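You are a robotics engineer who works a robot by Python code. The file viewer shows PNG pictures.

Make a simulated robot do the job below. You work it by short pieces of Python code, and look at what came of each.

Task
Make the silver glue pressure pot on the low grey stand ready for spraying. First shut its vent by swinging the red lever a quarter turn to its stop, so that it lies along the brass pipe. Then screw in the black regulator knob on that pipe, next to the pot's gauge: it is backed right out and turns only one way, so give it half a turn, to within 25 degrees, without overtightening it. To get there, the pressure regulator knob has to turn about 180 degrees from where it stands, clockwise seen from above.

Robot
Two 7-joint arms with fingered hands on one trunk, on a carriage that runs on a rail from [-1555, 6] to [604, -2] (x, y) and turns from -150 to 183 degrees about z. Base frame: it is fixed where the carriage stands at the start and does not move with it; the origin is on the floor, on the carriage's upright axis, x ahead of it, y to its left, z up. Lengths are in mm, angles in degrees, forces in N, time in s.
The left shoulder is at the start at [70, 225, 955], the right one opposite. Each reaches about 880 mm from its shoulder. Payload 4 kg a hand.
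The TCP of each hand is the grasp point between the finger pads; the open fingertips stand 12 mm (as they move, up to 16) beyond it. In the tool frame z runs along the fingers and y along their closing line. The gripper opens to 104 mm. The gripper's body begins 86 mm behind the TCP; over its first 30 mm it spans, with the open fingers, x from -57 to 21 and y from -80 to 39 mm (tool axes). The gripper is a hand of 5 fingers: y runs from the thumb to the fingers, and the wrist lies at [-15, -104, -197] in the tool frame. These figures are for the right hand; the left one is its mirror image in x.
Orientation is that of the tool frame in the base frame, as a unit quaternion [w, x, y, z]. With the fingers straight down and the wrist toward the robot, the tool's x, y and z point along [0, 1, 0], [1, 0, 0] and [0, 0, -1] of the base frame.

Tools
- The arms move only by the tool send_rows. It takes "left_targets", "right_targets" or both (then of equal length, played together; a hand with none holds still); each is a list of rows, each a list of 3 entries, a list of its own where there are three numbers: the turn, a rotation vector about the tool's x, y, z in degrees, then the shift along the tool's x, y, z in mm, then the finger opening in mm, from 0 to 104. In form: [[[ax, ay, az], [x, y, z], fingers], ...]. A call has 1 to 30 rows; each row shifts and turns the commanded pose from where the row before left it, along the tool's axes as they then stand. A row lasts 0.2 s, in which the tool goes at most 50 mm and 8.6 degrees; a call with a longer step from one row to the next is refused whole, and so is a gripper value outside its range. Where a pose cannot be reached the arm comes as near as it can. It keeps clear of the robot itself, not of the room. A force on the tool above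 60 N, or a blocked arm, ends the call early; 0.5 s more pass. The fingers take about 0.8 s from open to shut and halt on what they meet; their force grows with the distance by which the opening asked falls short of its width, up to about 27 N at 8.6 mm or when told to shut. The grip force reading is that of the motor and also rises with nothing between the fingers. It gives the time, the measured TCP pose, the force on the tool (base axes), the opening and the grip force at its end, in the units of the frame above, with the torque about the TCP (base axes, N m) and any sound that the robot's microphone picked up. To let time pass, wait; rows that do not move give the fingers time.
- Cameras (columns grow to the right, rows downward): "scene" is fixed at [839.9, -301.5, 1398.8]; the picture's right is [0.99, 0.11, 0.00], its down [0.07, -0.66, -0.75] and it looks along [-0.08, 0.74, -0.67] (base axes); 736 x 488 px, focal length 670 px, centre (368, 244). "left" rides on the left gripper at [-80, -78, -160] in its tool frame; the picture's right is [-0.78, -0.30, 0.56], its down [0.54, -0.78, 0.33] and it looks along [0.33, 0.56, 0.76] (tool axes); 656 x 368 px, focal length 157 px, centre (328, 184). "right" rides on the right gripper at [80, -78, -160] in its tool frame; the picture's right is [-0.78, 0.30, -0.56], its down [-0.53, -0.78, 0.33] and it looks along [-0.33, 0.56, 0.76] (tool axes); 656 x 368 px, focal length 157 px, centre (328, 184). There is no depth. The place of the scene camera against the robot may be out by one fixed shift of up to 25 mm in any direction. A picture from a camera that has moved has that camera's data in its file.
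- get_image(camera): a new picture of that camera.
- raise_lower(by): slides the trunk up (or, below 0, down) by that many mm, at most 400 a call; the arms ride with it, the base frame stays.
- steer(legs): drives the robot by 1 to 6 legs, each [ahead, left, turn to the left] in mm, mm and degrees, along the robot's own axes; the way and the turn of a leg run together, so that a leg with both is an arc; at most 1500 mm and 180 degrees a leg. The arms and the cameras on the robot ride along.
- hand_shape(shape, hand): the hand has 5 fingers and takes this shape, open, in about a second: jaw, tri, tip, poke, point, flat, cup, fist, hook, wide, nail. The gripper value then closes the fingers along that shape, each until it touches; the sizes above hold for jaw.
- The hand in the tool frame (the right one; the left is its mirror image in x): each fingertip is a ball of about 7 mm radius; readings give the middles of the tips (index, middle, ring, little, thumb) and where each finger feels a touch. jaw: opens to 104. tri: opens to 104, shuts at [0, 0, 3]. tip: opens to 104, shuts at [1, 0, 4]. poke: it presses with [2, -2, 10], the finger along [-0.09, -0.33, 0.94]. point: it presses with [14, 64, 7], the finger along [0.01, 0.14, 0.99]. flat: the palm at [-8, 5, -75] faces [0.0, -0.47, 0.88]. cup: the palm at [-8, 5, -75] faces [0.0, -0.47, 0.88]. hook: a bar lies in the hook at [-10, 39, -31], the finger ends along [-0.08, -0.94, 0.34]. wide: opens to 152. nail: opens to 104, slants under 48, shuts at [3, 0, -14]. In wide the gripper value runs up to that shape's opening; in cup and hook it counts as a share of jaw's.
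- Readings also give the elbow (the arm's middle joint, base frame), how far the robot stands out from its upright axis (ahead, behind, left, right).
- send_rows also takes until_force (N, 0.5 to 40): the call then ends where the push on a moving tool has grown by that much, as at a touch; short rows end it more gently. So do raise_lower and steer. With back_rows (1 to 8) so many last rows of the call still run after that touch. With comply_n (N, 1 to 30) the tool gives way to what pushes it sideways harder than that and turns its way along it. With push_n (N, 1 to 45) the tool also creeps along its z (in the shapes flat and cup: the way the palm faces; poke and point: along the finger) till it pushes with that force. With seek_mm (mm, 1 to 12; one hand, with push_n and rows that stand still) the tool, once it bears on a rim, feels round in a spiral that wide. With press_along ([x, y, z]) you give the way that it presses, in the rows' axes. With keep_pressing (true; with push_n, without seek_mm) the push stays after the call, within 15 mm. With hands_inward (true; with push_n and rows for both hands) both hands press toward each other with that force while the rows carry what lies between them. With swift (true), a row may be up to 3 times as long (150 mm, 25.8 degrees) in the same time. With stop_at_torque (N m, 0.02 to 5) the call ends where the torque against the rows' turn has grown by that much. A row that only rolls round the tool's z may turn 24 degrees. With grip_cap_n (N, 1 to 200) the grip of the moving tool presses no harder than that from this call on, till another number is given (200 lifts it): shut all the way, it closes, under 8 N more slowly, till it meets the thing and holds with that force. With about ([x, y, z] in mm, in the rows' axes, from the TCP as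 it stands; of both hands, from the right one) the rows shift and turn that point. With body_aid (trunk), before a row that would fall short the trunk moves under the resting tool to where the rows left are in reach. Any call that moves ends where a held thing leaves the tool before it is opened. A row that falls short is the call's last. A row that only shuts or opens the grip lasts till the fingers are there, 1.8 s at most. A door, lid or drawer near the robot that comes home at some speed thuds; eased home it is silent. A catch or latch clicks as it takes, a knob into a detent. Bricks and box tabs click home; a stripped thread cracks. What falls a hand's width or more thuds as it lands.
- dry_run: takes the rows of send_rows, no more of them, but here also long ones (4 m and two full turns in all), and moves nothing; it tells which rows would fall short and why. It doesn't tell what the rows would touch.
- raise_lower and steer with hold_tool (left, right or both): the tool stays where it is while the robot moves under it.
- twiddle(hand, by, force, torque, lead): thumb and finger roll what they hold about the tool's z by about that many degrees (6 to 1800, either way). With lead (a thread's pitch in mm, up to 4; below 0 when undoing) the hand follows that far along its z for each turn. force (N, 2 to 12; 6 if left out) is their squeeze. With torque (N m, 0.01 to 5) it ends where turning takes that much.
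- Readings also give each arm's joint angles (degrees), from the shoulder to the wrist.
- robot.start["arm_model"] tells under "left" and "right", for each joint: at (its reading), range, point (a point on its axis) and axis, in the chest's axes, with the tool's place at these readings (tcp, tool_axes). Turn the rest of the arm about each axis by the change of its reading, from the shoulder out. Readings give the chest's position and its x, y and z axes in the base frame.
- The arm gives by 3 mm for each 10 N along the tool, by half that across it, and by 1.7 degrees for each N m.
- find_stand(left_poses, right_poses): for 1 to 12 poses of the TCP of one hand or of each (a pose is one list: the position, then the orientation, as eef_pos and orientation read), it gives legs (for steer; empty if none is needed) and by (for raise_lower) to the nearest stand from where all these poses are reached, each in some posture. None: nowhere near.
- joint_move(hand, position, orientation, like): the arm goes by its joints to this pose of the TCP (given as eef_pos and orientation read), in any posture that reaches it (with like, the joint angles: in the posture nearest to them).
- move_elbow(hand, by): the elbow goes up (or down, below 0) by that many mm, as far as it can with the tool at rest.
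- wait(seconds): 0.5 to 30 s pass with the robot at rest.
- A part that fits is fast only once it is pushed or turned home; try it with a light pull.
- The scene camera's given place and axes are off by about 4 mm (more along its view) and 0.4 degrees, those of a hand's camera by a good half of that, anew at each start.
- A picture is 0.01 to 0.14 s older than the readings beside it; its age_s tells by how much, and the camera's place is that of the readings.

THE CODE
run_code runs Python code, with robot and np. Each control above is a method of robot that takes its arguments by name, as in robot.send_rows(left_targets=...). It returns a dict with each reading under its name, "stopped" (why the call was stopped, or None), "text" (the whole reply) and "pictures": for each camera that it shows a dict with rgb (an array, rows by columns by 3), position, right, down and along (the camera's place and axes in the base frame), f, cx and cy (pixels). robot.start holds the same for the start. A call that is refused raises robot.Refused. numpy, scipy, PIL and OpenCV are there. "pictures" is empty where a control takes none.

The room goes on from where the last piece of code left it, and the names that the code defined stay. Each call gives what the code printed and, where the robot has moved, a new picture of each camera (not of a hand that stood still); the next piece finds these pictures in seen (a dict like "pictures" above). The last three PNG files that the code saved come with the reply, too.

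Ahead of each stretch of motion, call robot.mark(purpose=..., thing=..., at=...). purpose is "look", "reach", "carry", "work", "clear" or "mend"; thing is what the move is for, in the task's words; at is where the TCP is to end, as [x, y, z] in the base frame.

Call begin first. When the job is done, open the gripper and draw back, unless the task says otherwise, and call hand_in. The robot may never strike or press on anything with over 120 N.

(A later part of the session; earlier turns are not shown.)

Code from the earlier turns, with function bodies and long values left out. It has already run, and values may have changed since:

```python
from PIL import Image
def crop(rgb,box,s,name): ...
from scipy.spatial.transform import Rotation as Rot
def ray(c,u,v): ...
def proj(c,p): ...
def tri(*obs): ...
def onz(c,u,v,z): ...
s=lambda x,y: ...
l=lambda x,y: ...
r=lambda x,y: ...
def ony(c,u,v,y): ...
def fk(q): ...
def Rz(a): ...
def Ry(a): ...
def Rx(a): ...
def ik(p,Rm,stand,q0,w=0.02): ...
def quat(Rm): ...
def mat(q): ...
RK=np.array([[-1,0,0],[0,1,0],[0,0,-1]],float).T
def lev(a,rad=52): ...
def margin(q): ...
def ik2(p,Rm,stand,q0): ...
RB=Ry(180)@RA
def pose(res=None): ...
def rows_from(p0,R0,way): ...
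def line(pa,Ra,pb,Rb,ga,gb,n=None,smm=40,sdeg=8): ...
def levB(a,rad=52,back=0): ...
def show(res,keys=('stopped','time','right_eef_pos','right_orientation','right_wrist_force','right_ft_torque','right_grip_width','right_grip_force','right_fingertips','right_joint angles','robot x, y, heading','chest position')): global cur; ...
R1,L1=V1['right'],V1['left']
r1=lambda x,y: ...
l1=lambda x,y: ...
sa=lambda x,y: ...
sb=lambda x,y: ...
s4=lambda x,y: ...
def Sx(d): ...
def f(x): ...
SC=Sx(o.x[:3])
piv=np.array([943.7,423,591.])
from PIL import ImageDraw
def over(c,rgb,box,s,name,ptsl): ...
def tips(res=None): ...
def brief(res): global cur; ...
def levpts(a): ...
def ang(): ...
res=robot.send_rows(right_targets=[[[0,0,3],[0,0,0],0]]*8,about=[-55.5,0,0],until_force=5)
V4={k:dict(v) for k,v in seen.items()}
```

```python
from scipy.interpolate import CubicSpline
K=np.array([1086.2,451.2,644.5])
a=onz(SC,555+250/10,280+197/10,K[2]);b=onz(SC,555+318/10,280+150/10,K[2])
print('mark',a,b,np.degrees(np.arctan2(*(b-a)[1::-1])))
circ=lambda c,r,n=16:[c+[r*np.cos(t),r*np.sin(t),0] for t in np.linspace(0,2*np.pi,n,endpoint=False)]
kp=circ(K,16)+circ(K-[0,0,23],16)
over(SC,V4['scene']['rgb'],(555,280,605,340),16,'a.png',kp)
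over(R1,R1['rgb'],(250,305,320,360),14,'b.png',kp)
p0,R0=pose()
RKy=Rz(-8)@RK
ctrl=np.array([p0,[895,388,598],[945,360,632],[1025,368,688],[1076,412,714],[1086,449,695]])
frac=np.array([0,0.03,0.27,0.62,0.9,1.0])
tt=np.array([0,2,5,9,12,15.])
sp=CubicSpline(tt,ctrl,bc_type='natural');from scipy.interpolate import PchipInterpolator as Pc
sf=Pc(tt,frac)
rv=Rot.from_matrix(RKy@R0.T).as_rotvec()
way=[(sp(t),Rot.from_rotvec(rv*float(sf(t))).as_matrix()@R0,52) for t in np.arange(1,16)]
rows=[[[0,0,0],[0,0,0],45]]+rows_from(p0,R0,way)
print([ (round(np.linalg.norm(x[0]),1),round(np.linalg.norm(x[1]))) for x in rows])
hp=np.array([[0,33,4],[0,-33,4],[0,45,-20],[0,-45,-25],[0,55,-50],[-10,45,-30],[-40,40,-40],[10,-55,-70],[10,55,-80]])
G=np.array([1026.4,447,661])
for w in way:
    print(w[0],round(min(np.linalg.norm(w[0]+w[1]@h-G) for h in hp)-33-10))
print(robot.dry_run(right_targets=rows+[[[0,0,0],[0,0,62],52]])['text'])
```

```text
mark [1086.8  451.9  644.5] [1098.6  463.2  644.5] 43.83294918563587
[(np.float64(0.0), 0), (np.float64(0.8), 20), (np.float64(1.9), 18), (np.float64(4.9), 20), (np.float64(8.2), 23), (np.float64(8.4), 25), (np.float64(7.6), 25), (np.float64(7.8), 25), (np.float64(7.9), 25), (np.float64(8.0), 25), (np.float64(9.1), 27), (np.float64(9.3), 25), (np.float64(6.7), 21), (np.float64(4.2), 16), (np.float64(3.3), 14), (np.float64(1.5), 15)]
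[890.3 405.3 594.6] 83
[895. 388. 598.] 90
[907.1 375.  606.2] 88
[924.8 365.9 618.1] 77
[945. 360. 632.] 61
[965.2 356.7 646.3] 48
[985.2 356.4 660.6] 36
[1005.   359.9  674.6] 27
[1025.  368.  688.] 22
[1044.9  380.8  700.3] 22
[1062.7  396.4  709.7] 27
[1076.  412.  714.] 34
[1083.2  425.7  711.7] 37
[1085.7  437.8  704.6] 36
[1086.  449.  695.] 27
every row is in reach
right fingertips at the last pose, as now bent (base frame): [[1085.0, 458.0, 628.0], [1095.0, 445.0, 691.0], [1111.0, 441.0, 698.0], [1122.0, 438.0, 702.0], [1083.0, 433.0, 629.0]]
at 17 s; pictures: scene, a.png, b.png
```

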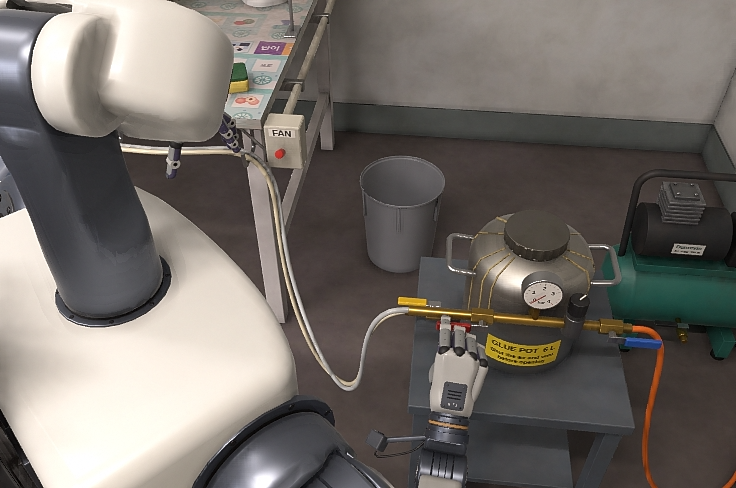

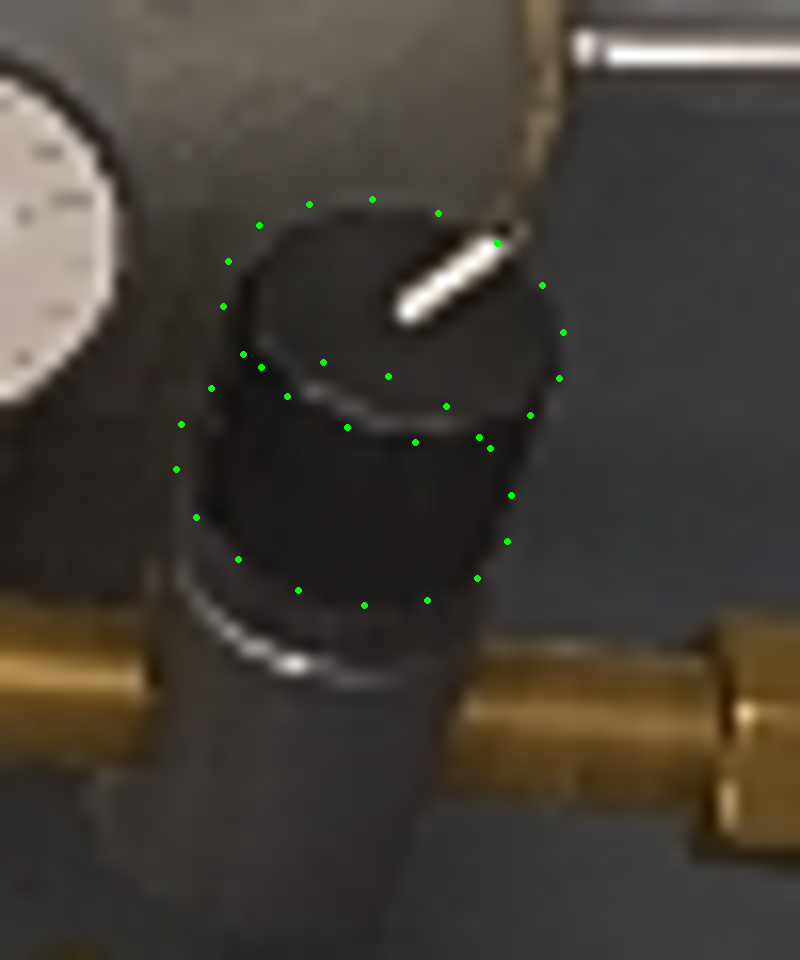

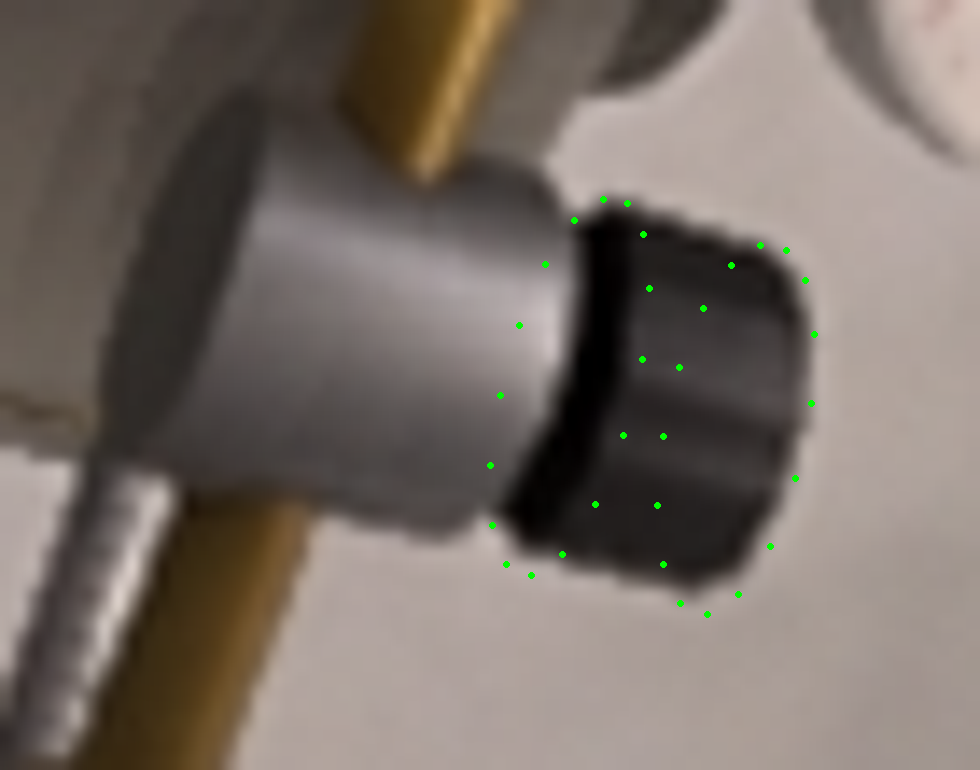

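```python
ctrl=np.array([p0,[894,386,597],[945,355,632],[1025,360,690],[1076,410,716],[1086.2,450,690]])
sp=CubicSpline(tt,ctrl,bc_type='natural')
way=[(sp(t),Rot.from_rotvec(rv*float(sf(t))).as_matrix()@R0,52) for t in np.linspace(0,15,18)[1:]]
rows=[[[0,0,0],[0,0,0],44]]+rows_from(p0,R0,way)
print(max(np.linalg.norm(x[0]) for x in rows))
robot.mark(purpose='clear',thing='red vent lever',at=[float(v) for v in way[1][0]])
res=robot.send_rows(right_targets=rows[:3]);print(res['stopped'])
robot.mark(purpose='reach',thing='black regulator knob',at=[1086.2,451,632])
res=robot.send_rows(right_targets=rows[3:]);brief(res)
```

```text
8.450075995299375
None
time: 22.5
right_eef_pos: [1087.3, 449.2, 690.7]
right_orientation: [0.0, 0.068, 0.998, 0.001]
right_wrist_force: [-0.2, -0.3, -0.4]
right_ft_torque: [0.02, -0.02, 0.03]
right_grip_width: 51.7
right_grip_force: 0.0
right_shape: tip
right_fingertips: [[0.2, 33.3, 3.8], [-9.6, -3.7, -48.1], [-24.9, -6.6, -55.8], [-35.6, -8.2, -62.3], [-0.5, -34.1, 2.2]]
right_joint angles: [58.3, 20.0, -48.8, 78.9, 48.9, -72.0, 6.9]
right_elbow: [1067.2, 37.4, 797.8]
right joints allow a turn about the tool's z of: [130.0, -70.0]
stopped None
at 23 s; pictures: scene, right
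```

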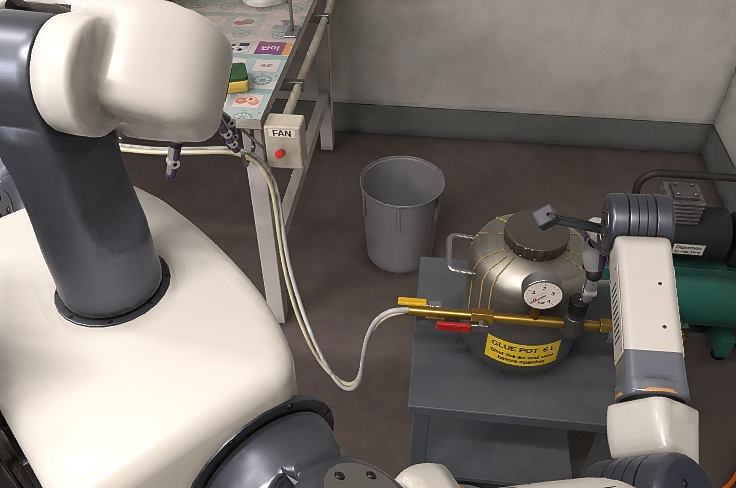

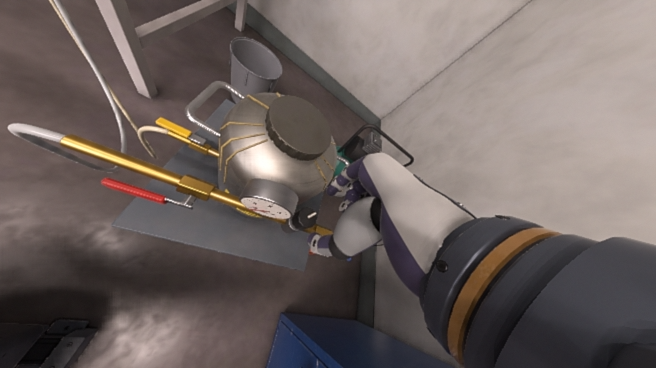

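```python
V5={k:dict(v) for k,v in seen.items()}
R5=V5['right']
over(R5,R5['rgb'],(280,185,345,250),15,'a.png',circ(K,15)+[K]+tips())
over(SC,V5['scene']['rgb'],(420,295,505,365),10,'b.png',levpts(90))
over(SC,V5['scene']['rgb'],(545,240,625,340),10,'c.png',circ(K,15)+tips())
```

```text
at 23 s; pictures: a.png, b.png, c.png
```

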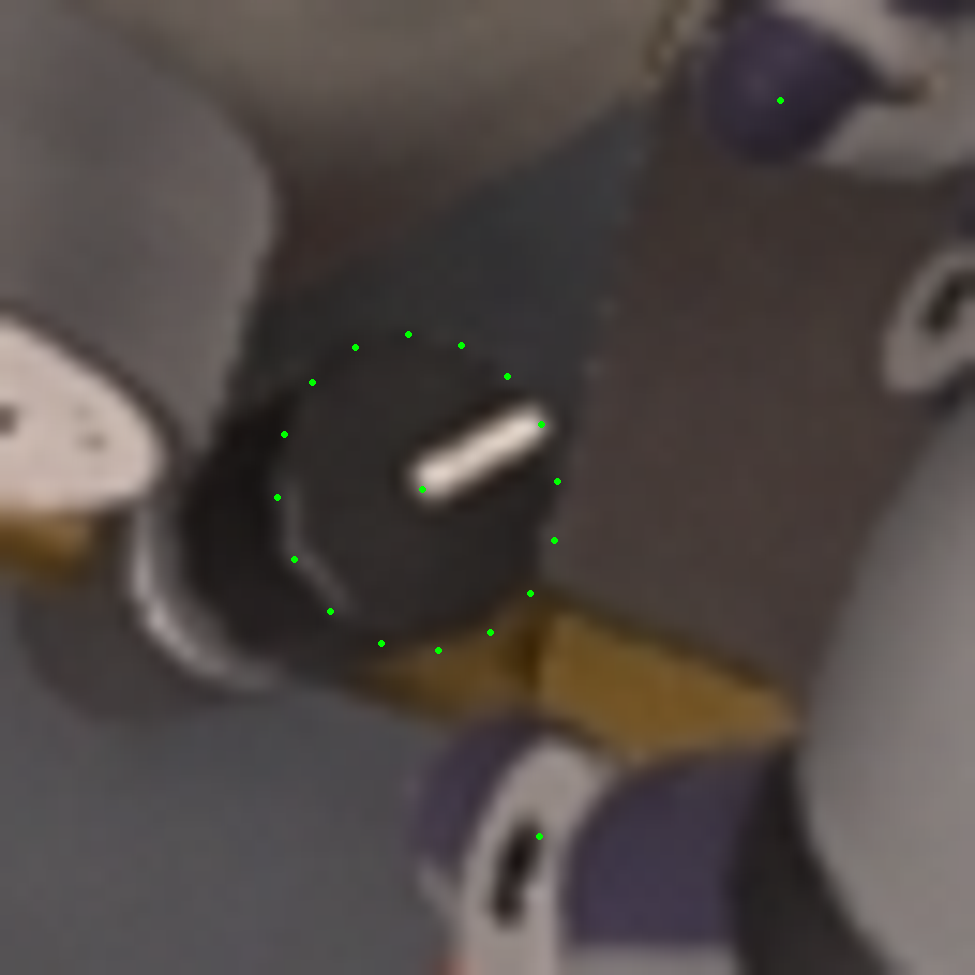

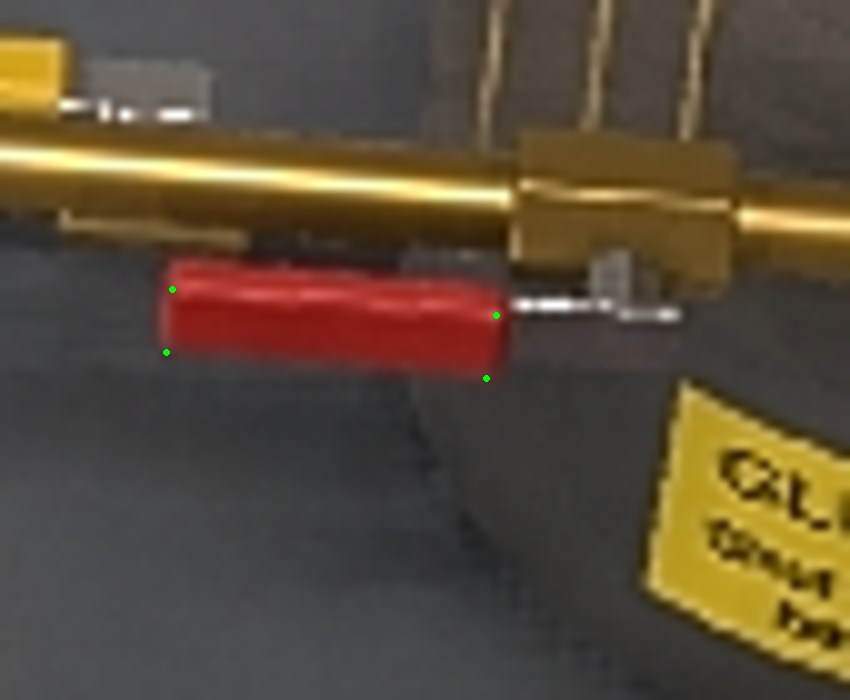

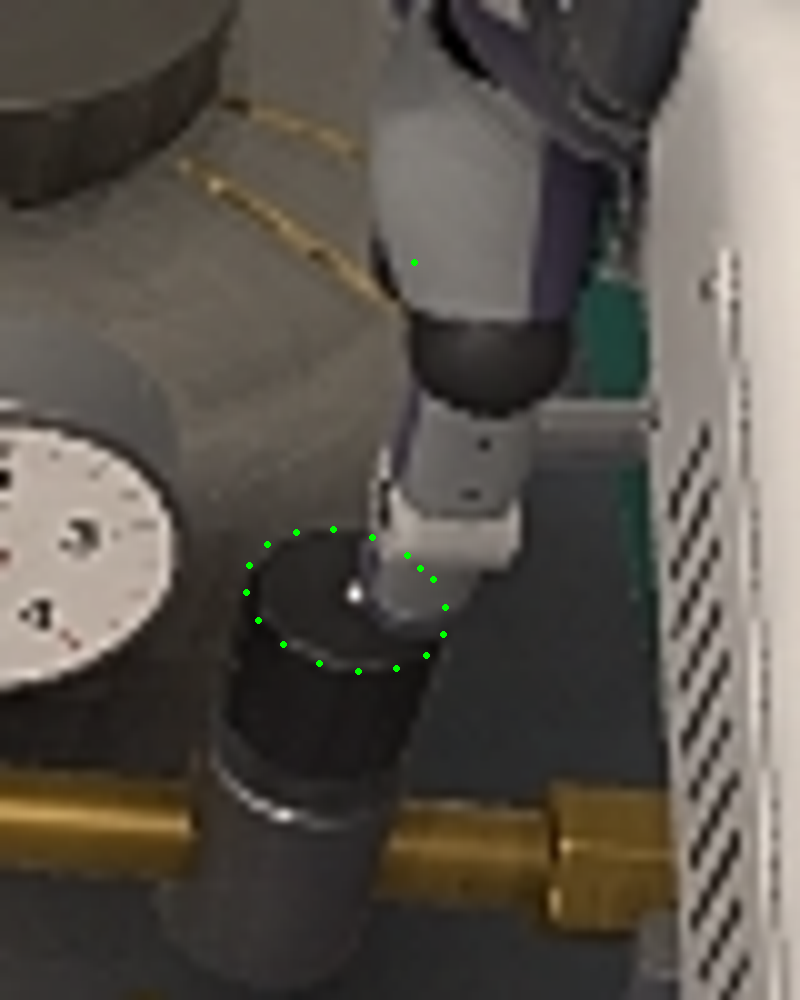

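```python
p0,R0=pose()
pk=np.array([1086.0,451.5,635.5])
way=[(p0+(pk-p0)*t,R0,g) for t,g in zip((0.35,0.7,0.92,1.0),(50,46,44,44))]
res=robot.send_rows(right_targets=rows_from(p0,R0,way));brief(res);print(tips())
```

```text
time: 23.6
right_eef_pos: [1084.9, 452.1, 634.2]
right_orientation: [-0.001, 0.068, 0.998, 0.002]
right_wrist_force: [0.1, 0.2, -0.2]
right_ft_torque: [-0.02, -0.05, 0.05]
right_grip_width: 45.1
right_grip_force: 0.1
right_shape: tip
right_fingertips: [[0.3, 28.8, 4.7], [-9.6, -3.7, -48.1], [-24.9, -6.6, -55.8], [-35.6, -8.2, -62.3], [-0.1, -29.1, 2.7]]
right_joint angles: [53.9, 19.0, -50.1, 75.7, 46.4, -65.9, 5.4]
right_elbow: [1055.2, 32.5, 776.0]
right joints allow a turn about the tool's z of: [120.0, -70.0]
stopped None
[array([1088.5,  480.7,  629.6]), array([1081. ,  423.3,  631.4])]
at 24 s; pictures: scene, right
```

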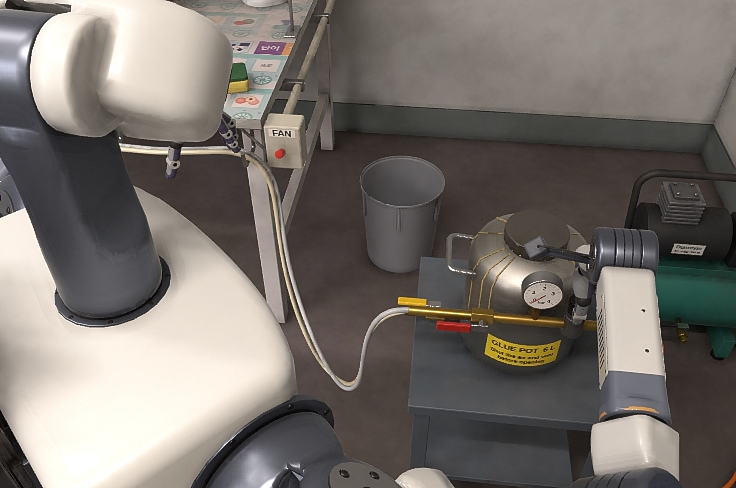

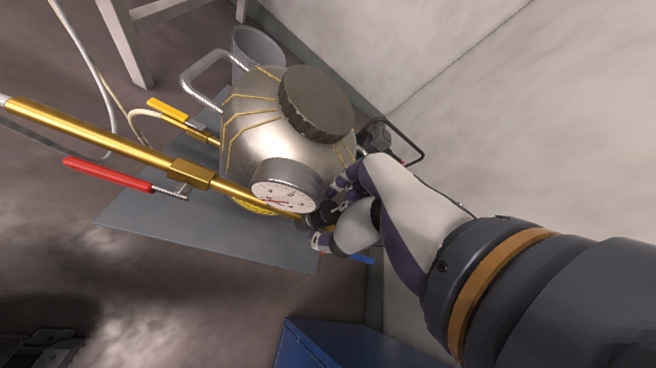

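```python
robot.mark(purpose='work',thing='black regulator knob',at=[float(v) for v in pose()[0]])
res=robot.twiddle(hand='right',by=140,force=8);brief(res)
```

```text
time: 37.4
right_eef_pos: [1084.6, 450.9, 634.6]
right_orientation: [-0.001, 0.068, 0.998, 0.002]
right_wrist_force: [0.8, 0.4, 0.2]
right_mean force: [-0.36, -0.17, 0.08]
right_ft_torque: [0.03, 0.01, 0.01]
right_grip_width: 31.9
right_grip_force: 0.0
right_shape: tip
right_fingertips: [[4.8, 22.7, 4.2], [-7.9, -2.8, -50.3], [-25.0, -6.4, -58.1], [-36.8, -6.4, -64.6], [-4.7, -25.1, 3.4]]
right_joint angles: [53.9, 19.1, -50.1, 75.8, 46.4, -65.9, 5.4]
right_elbow: [1057.5, 31.9, 770.4]
fingers rolled: 139.0
strokes: 5
stopped None
at 37 s; pictures: scene, right
```

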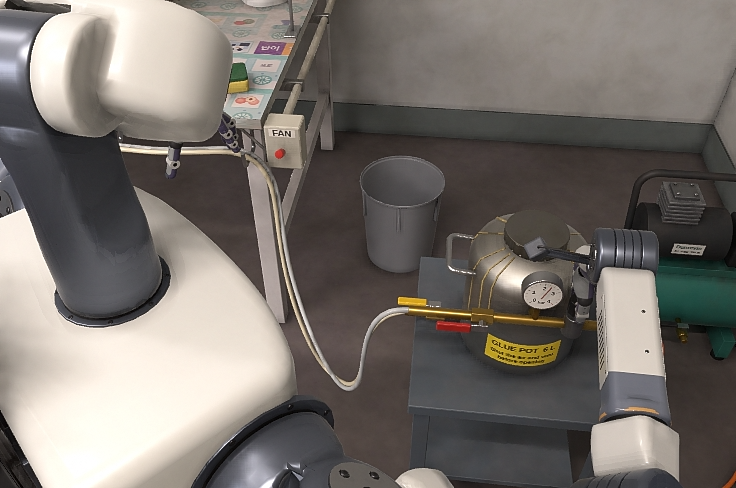

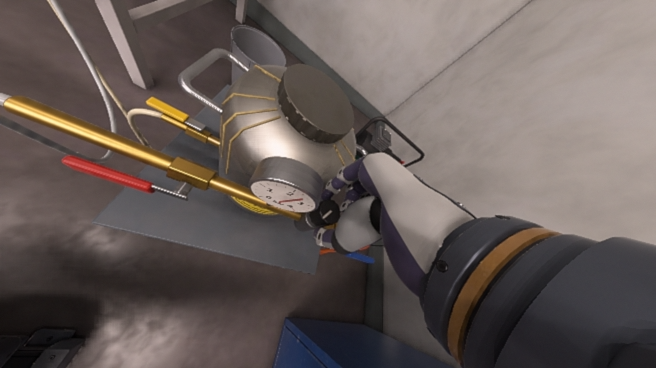

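```python
def topview(c,name,half=26,px=20):
    import cv2
    n=2*half*px
    xs=K[0]+(np.arange(n)-n/2+.5)/px;ys=K[1]-(np.arange(n)-n/2+.5)/px
    Xg,Yg=np.meshgrid(xs,ys);W=np.stack([Xg,Yg,np.full_like(Xg,K[2])],-1)-c['position']
    z=W@c['along'];u=c['cx']+c['f']*(W@c['right'])/z-.5;v=c['cy']+c['f']*(W@c['down'])/z-.5
    im=cv2.remap(np.ascontiguousarray(c['rgb']),u.astype('f4'),v.astype('f4'),cv2.INTER_CUBIC)
    im=Image.fromarray(im);d=ImageDraw.Draw(im)
    for a in range(0,360,15):
        x,y=n/2+17*px*np.cos(np.radians(a)),n/2-17*px*np.sin(np.radians(a))
        d.ellipse([x-3,y-3,x+3,y+3],fill=(0,255,0));d.text((x+4,y),str(a if a<=180 else a-360),fill=(255,255,0))
    im.save(name)
topview(R5,'a.png');topview(seen['right'],'b.png')
over(seen['right'],seen['right']['rgb'],(295,175,365,255),12,'c.png',[K])
```

```text
at 37 s; pictures: a.png, b.png, c.png
```

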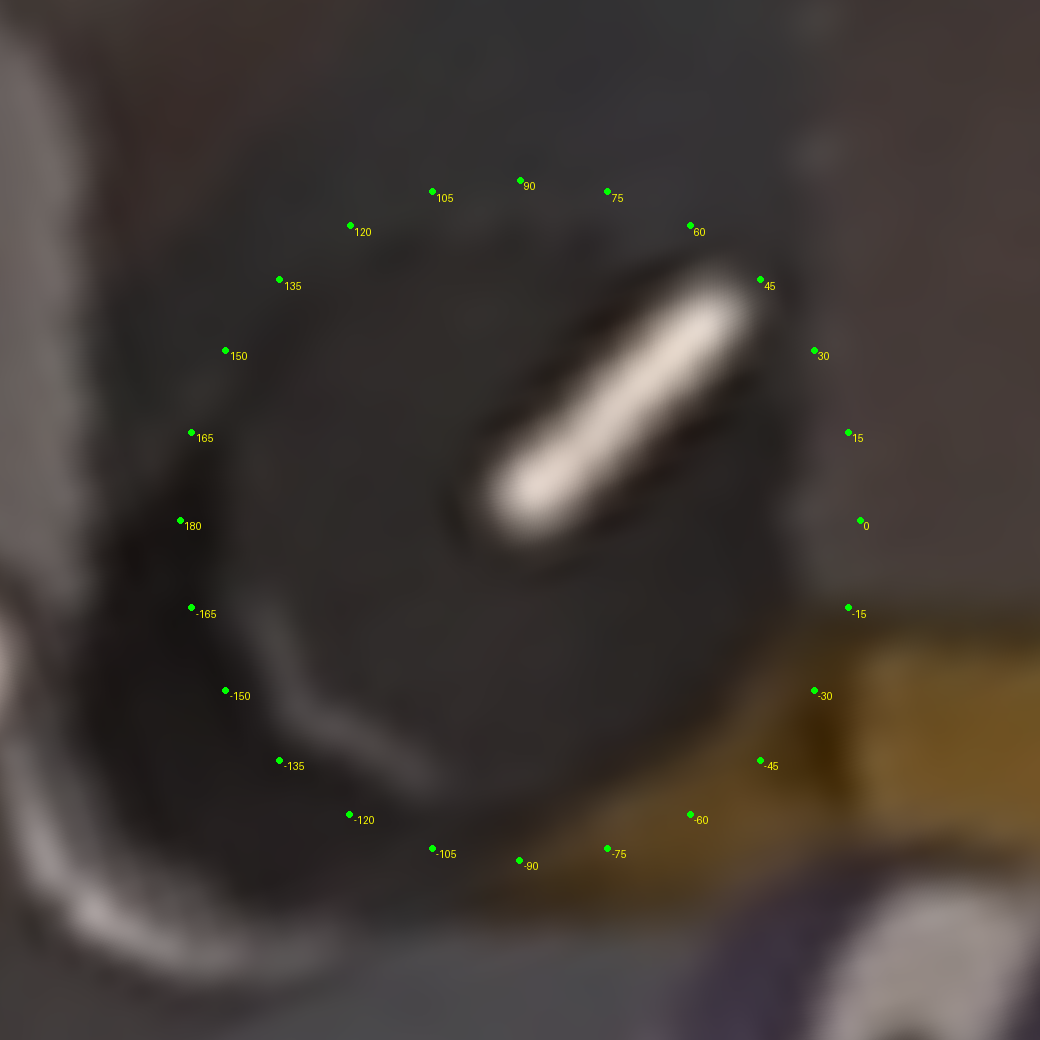

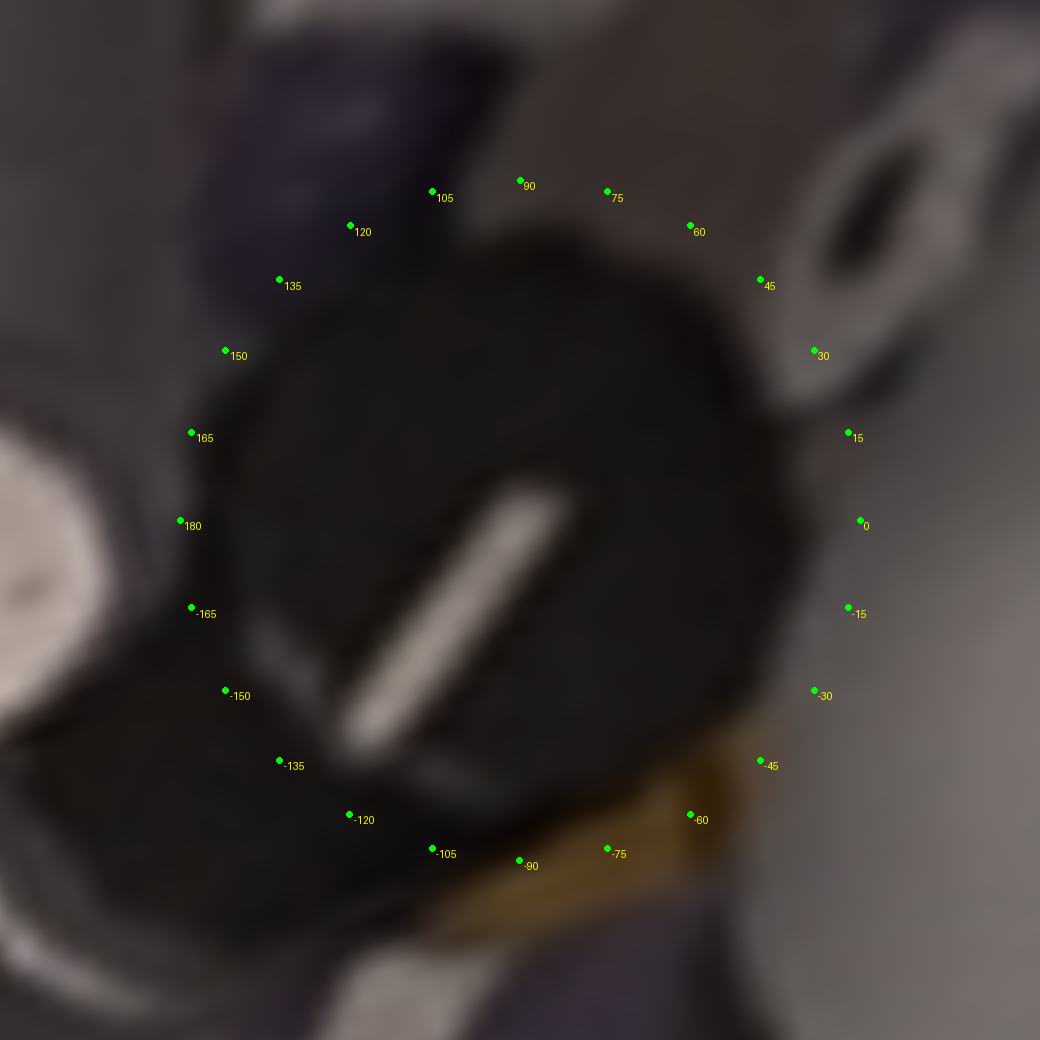

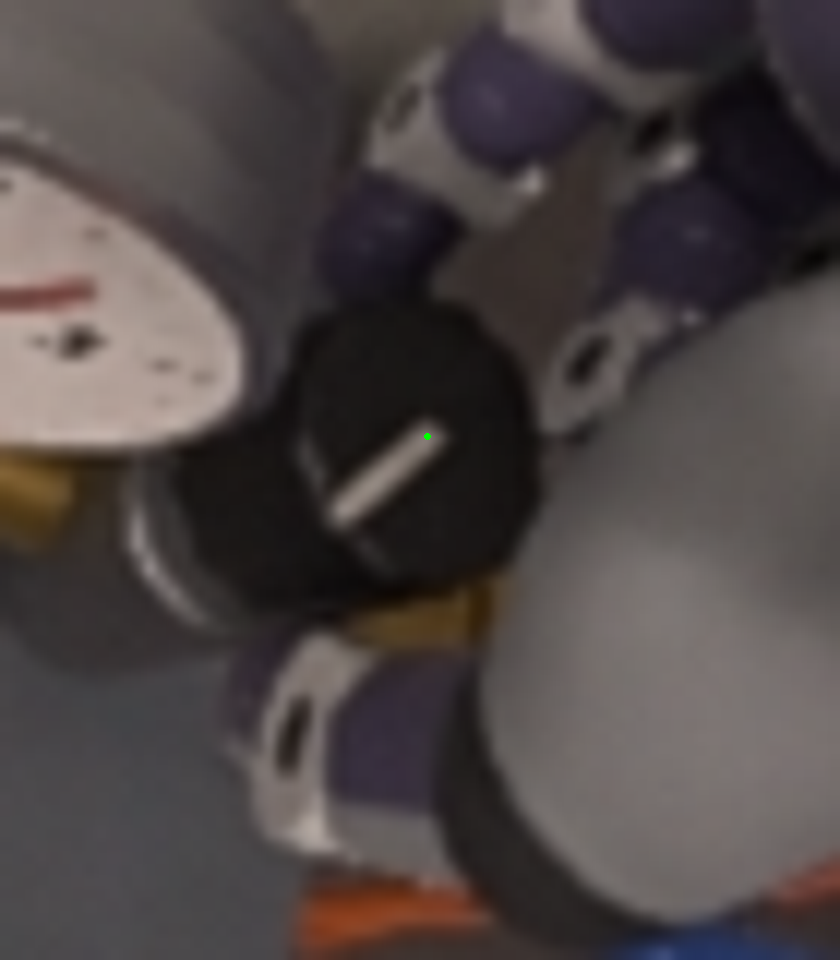

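```python
p0,R0=pose()
offs=[([0,0,0],48),([0,0,18],56),([2,-2,50],66),([5,-14,85],76),([8,-42,112],84),([10,-80,126],88),([10,-105,130],88)]
way=[(p0+np.array(o_,float),R0,g) for o_,g in offs]
robot.mark(purpose='clear',thing='black regulator knob',at=[float(v) for v in way[-1][0]])
res=robot.send_rows(right_targets=rows_from(p0,R0,way));brief(res)
sc=dict(SC);sc['rgb']=robot.get_image(camera='scene')['pictures']['scene']['rgb']
topview(res['pictures']['right'] if 'right' in res['pictures'] else robot.get_image(camera='right')['pictures']['right'],'a.png')
crop(sc['rgb'],(390,200,690,400),4,'b.png')
topview(sc,'c.png')
```

```text
time: 39.8
right_eef_pos: [1093.2, 348.3, 764.2]
right_orientation: [0.0, 0.068, 0.998, 0.002]
right_wrist_force: [0.7, 0.0, -0.7]
right_ft_torque: [-0.04, 0.0, 0.0]
right_grip_width: 90.3
right_grip_force: 0.1
right_shape: tip
right_fingertips: [[-0.8, 49.9, 3.9], [-9.5, -4.3, -47.3], [-25.1, -7.2, -54.8], [-36.1, -7.7, -62.4], [0.4, -51.8, 2.6]]
right_joint angles: [56.3, 34.0, -40.7, 100.7, 56.7, -83.9, 11.1]
right_elbow: [1099.9, -37.9, 804.6]
right joints allow a turn about the tool's z of: [170.0, -160.0]
stopped None
at 40 s; pictures: scene, right, a.png, b.png, c.png
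```

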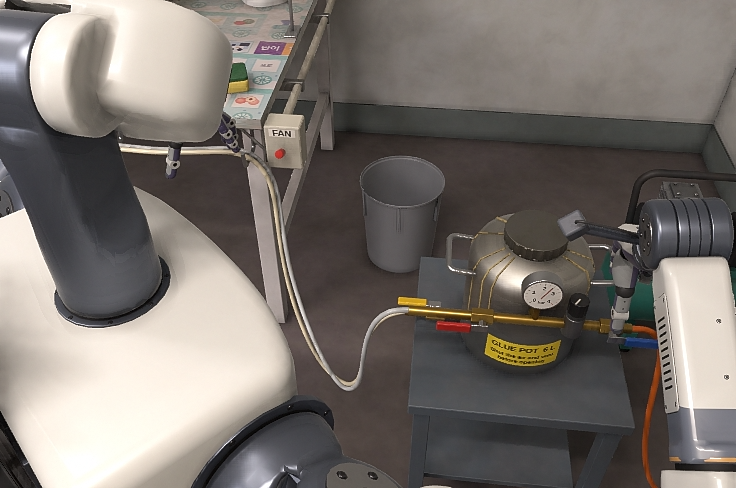

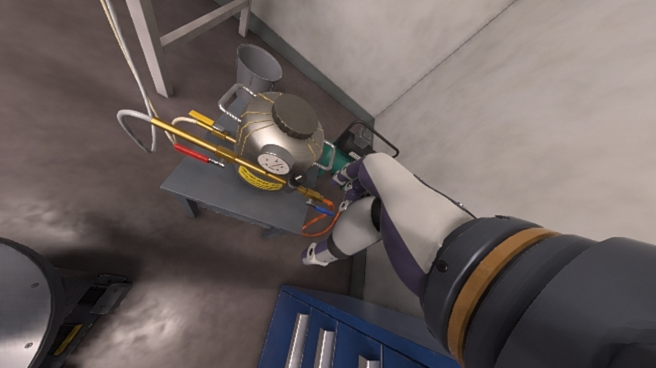

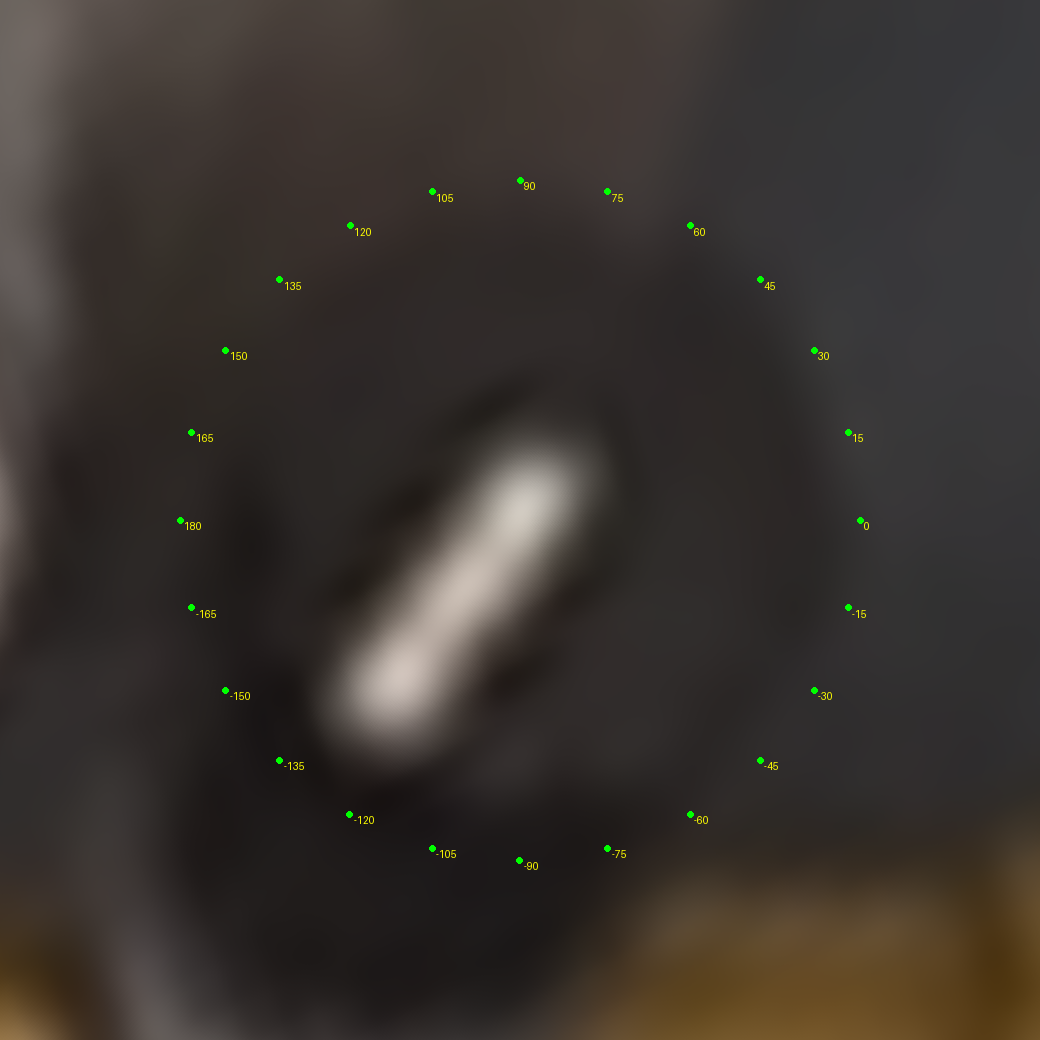

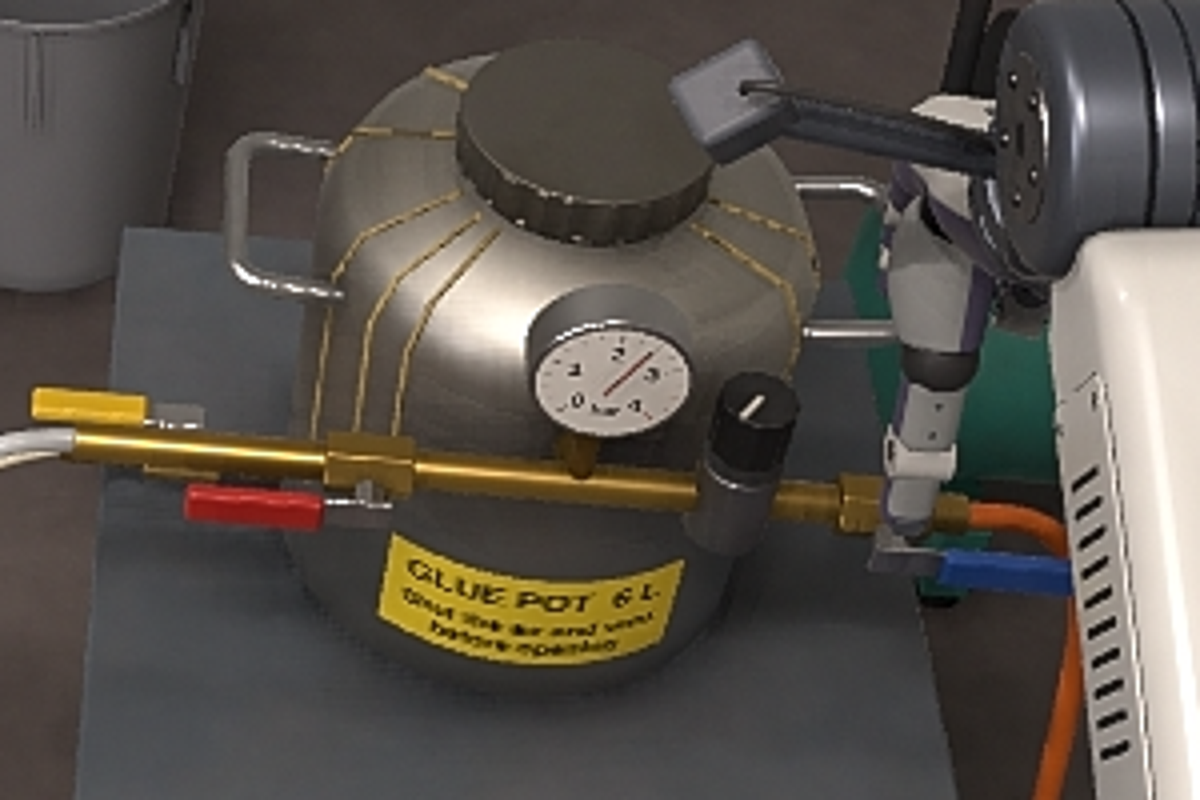

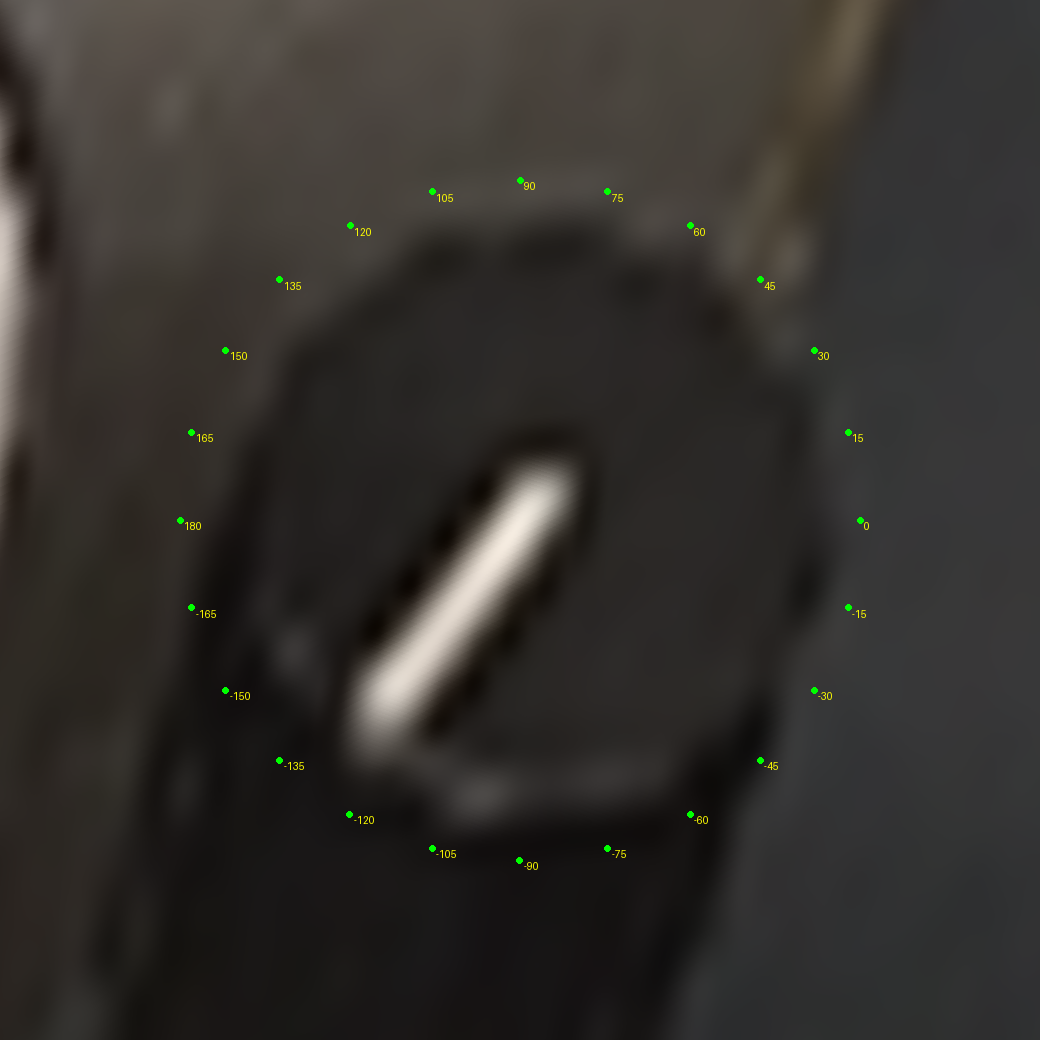

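Request:
hand_in()

```text
Handed in.
```

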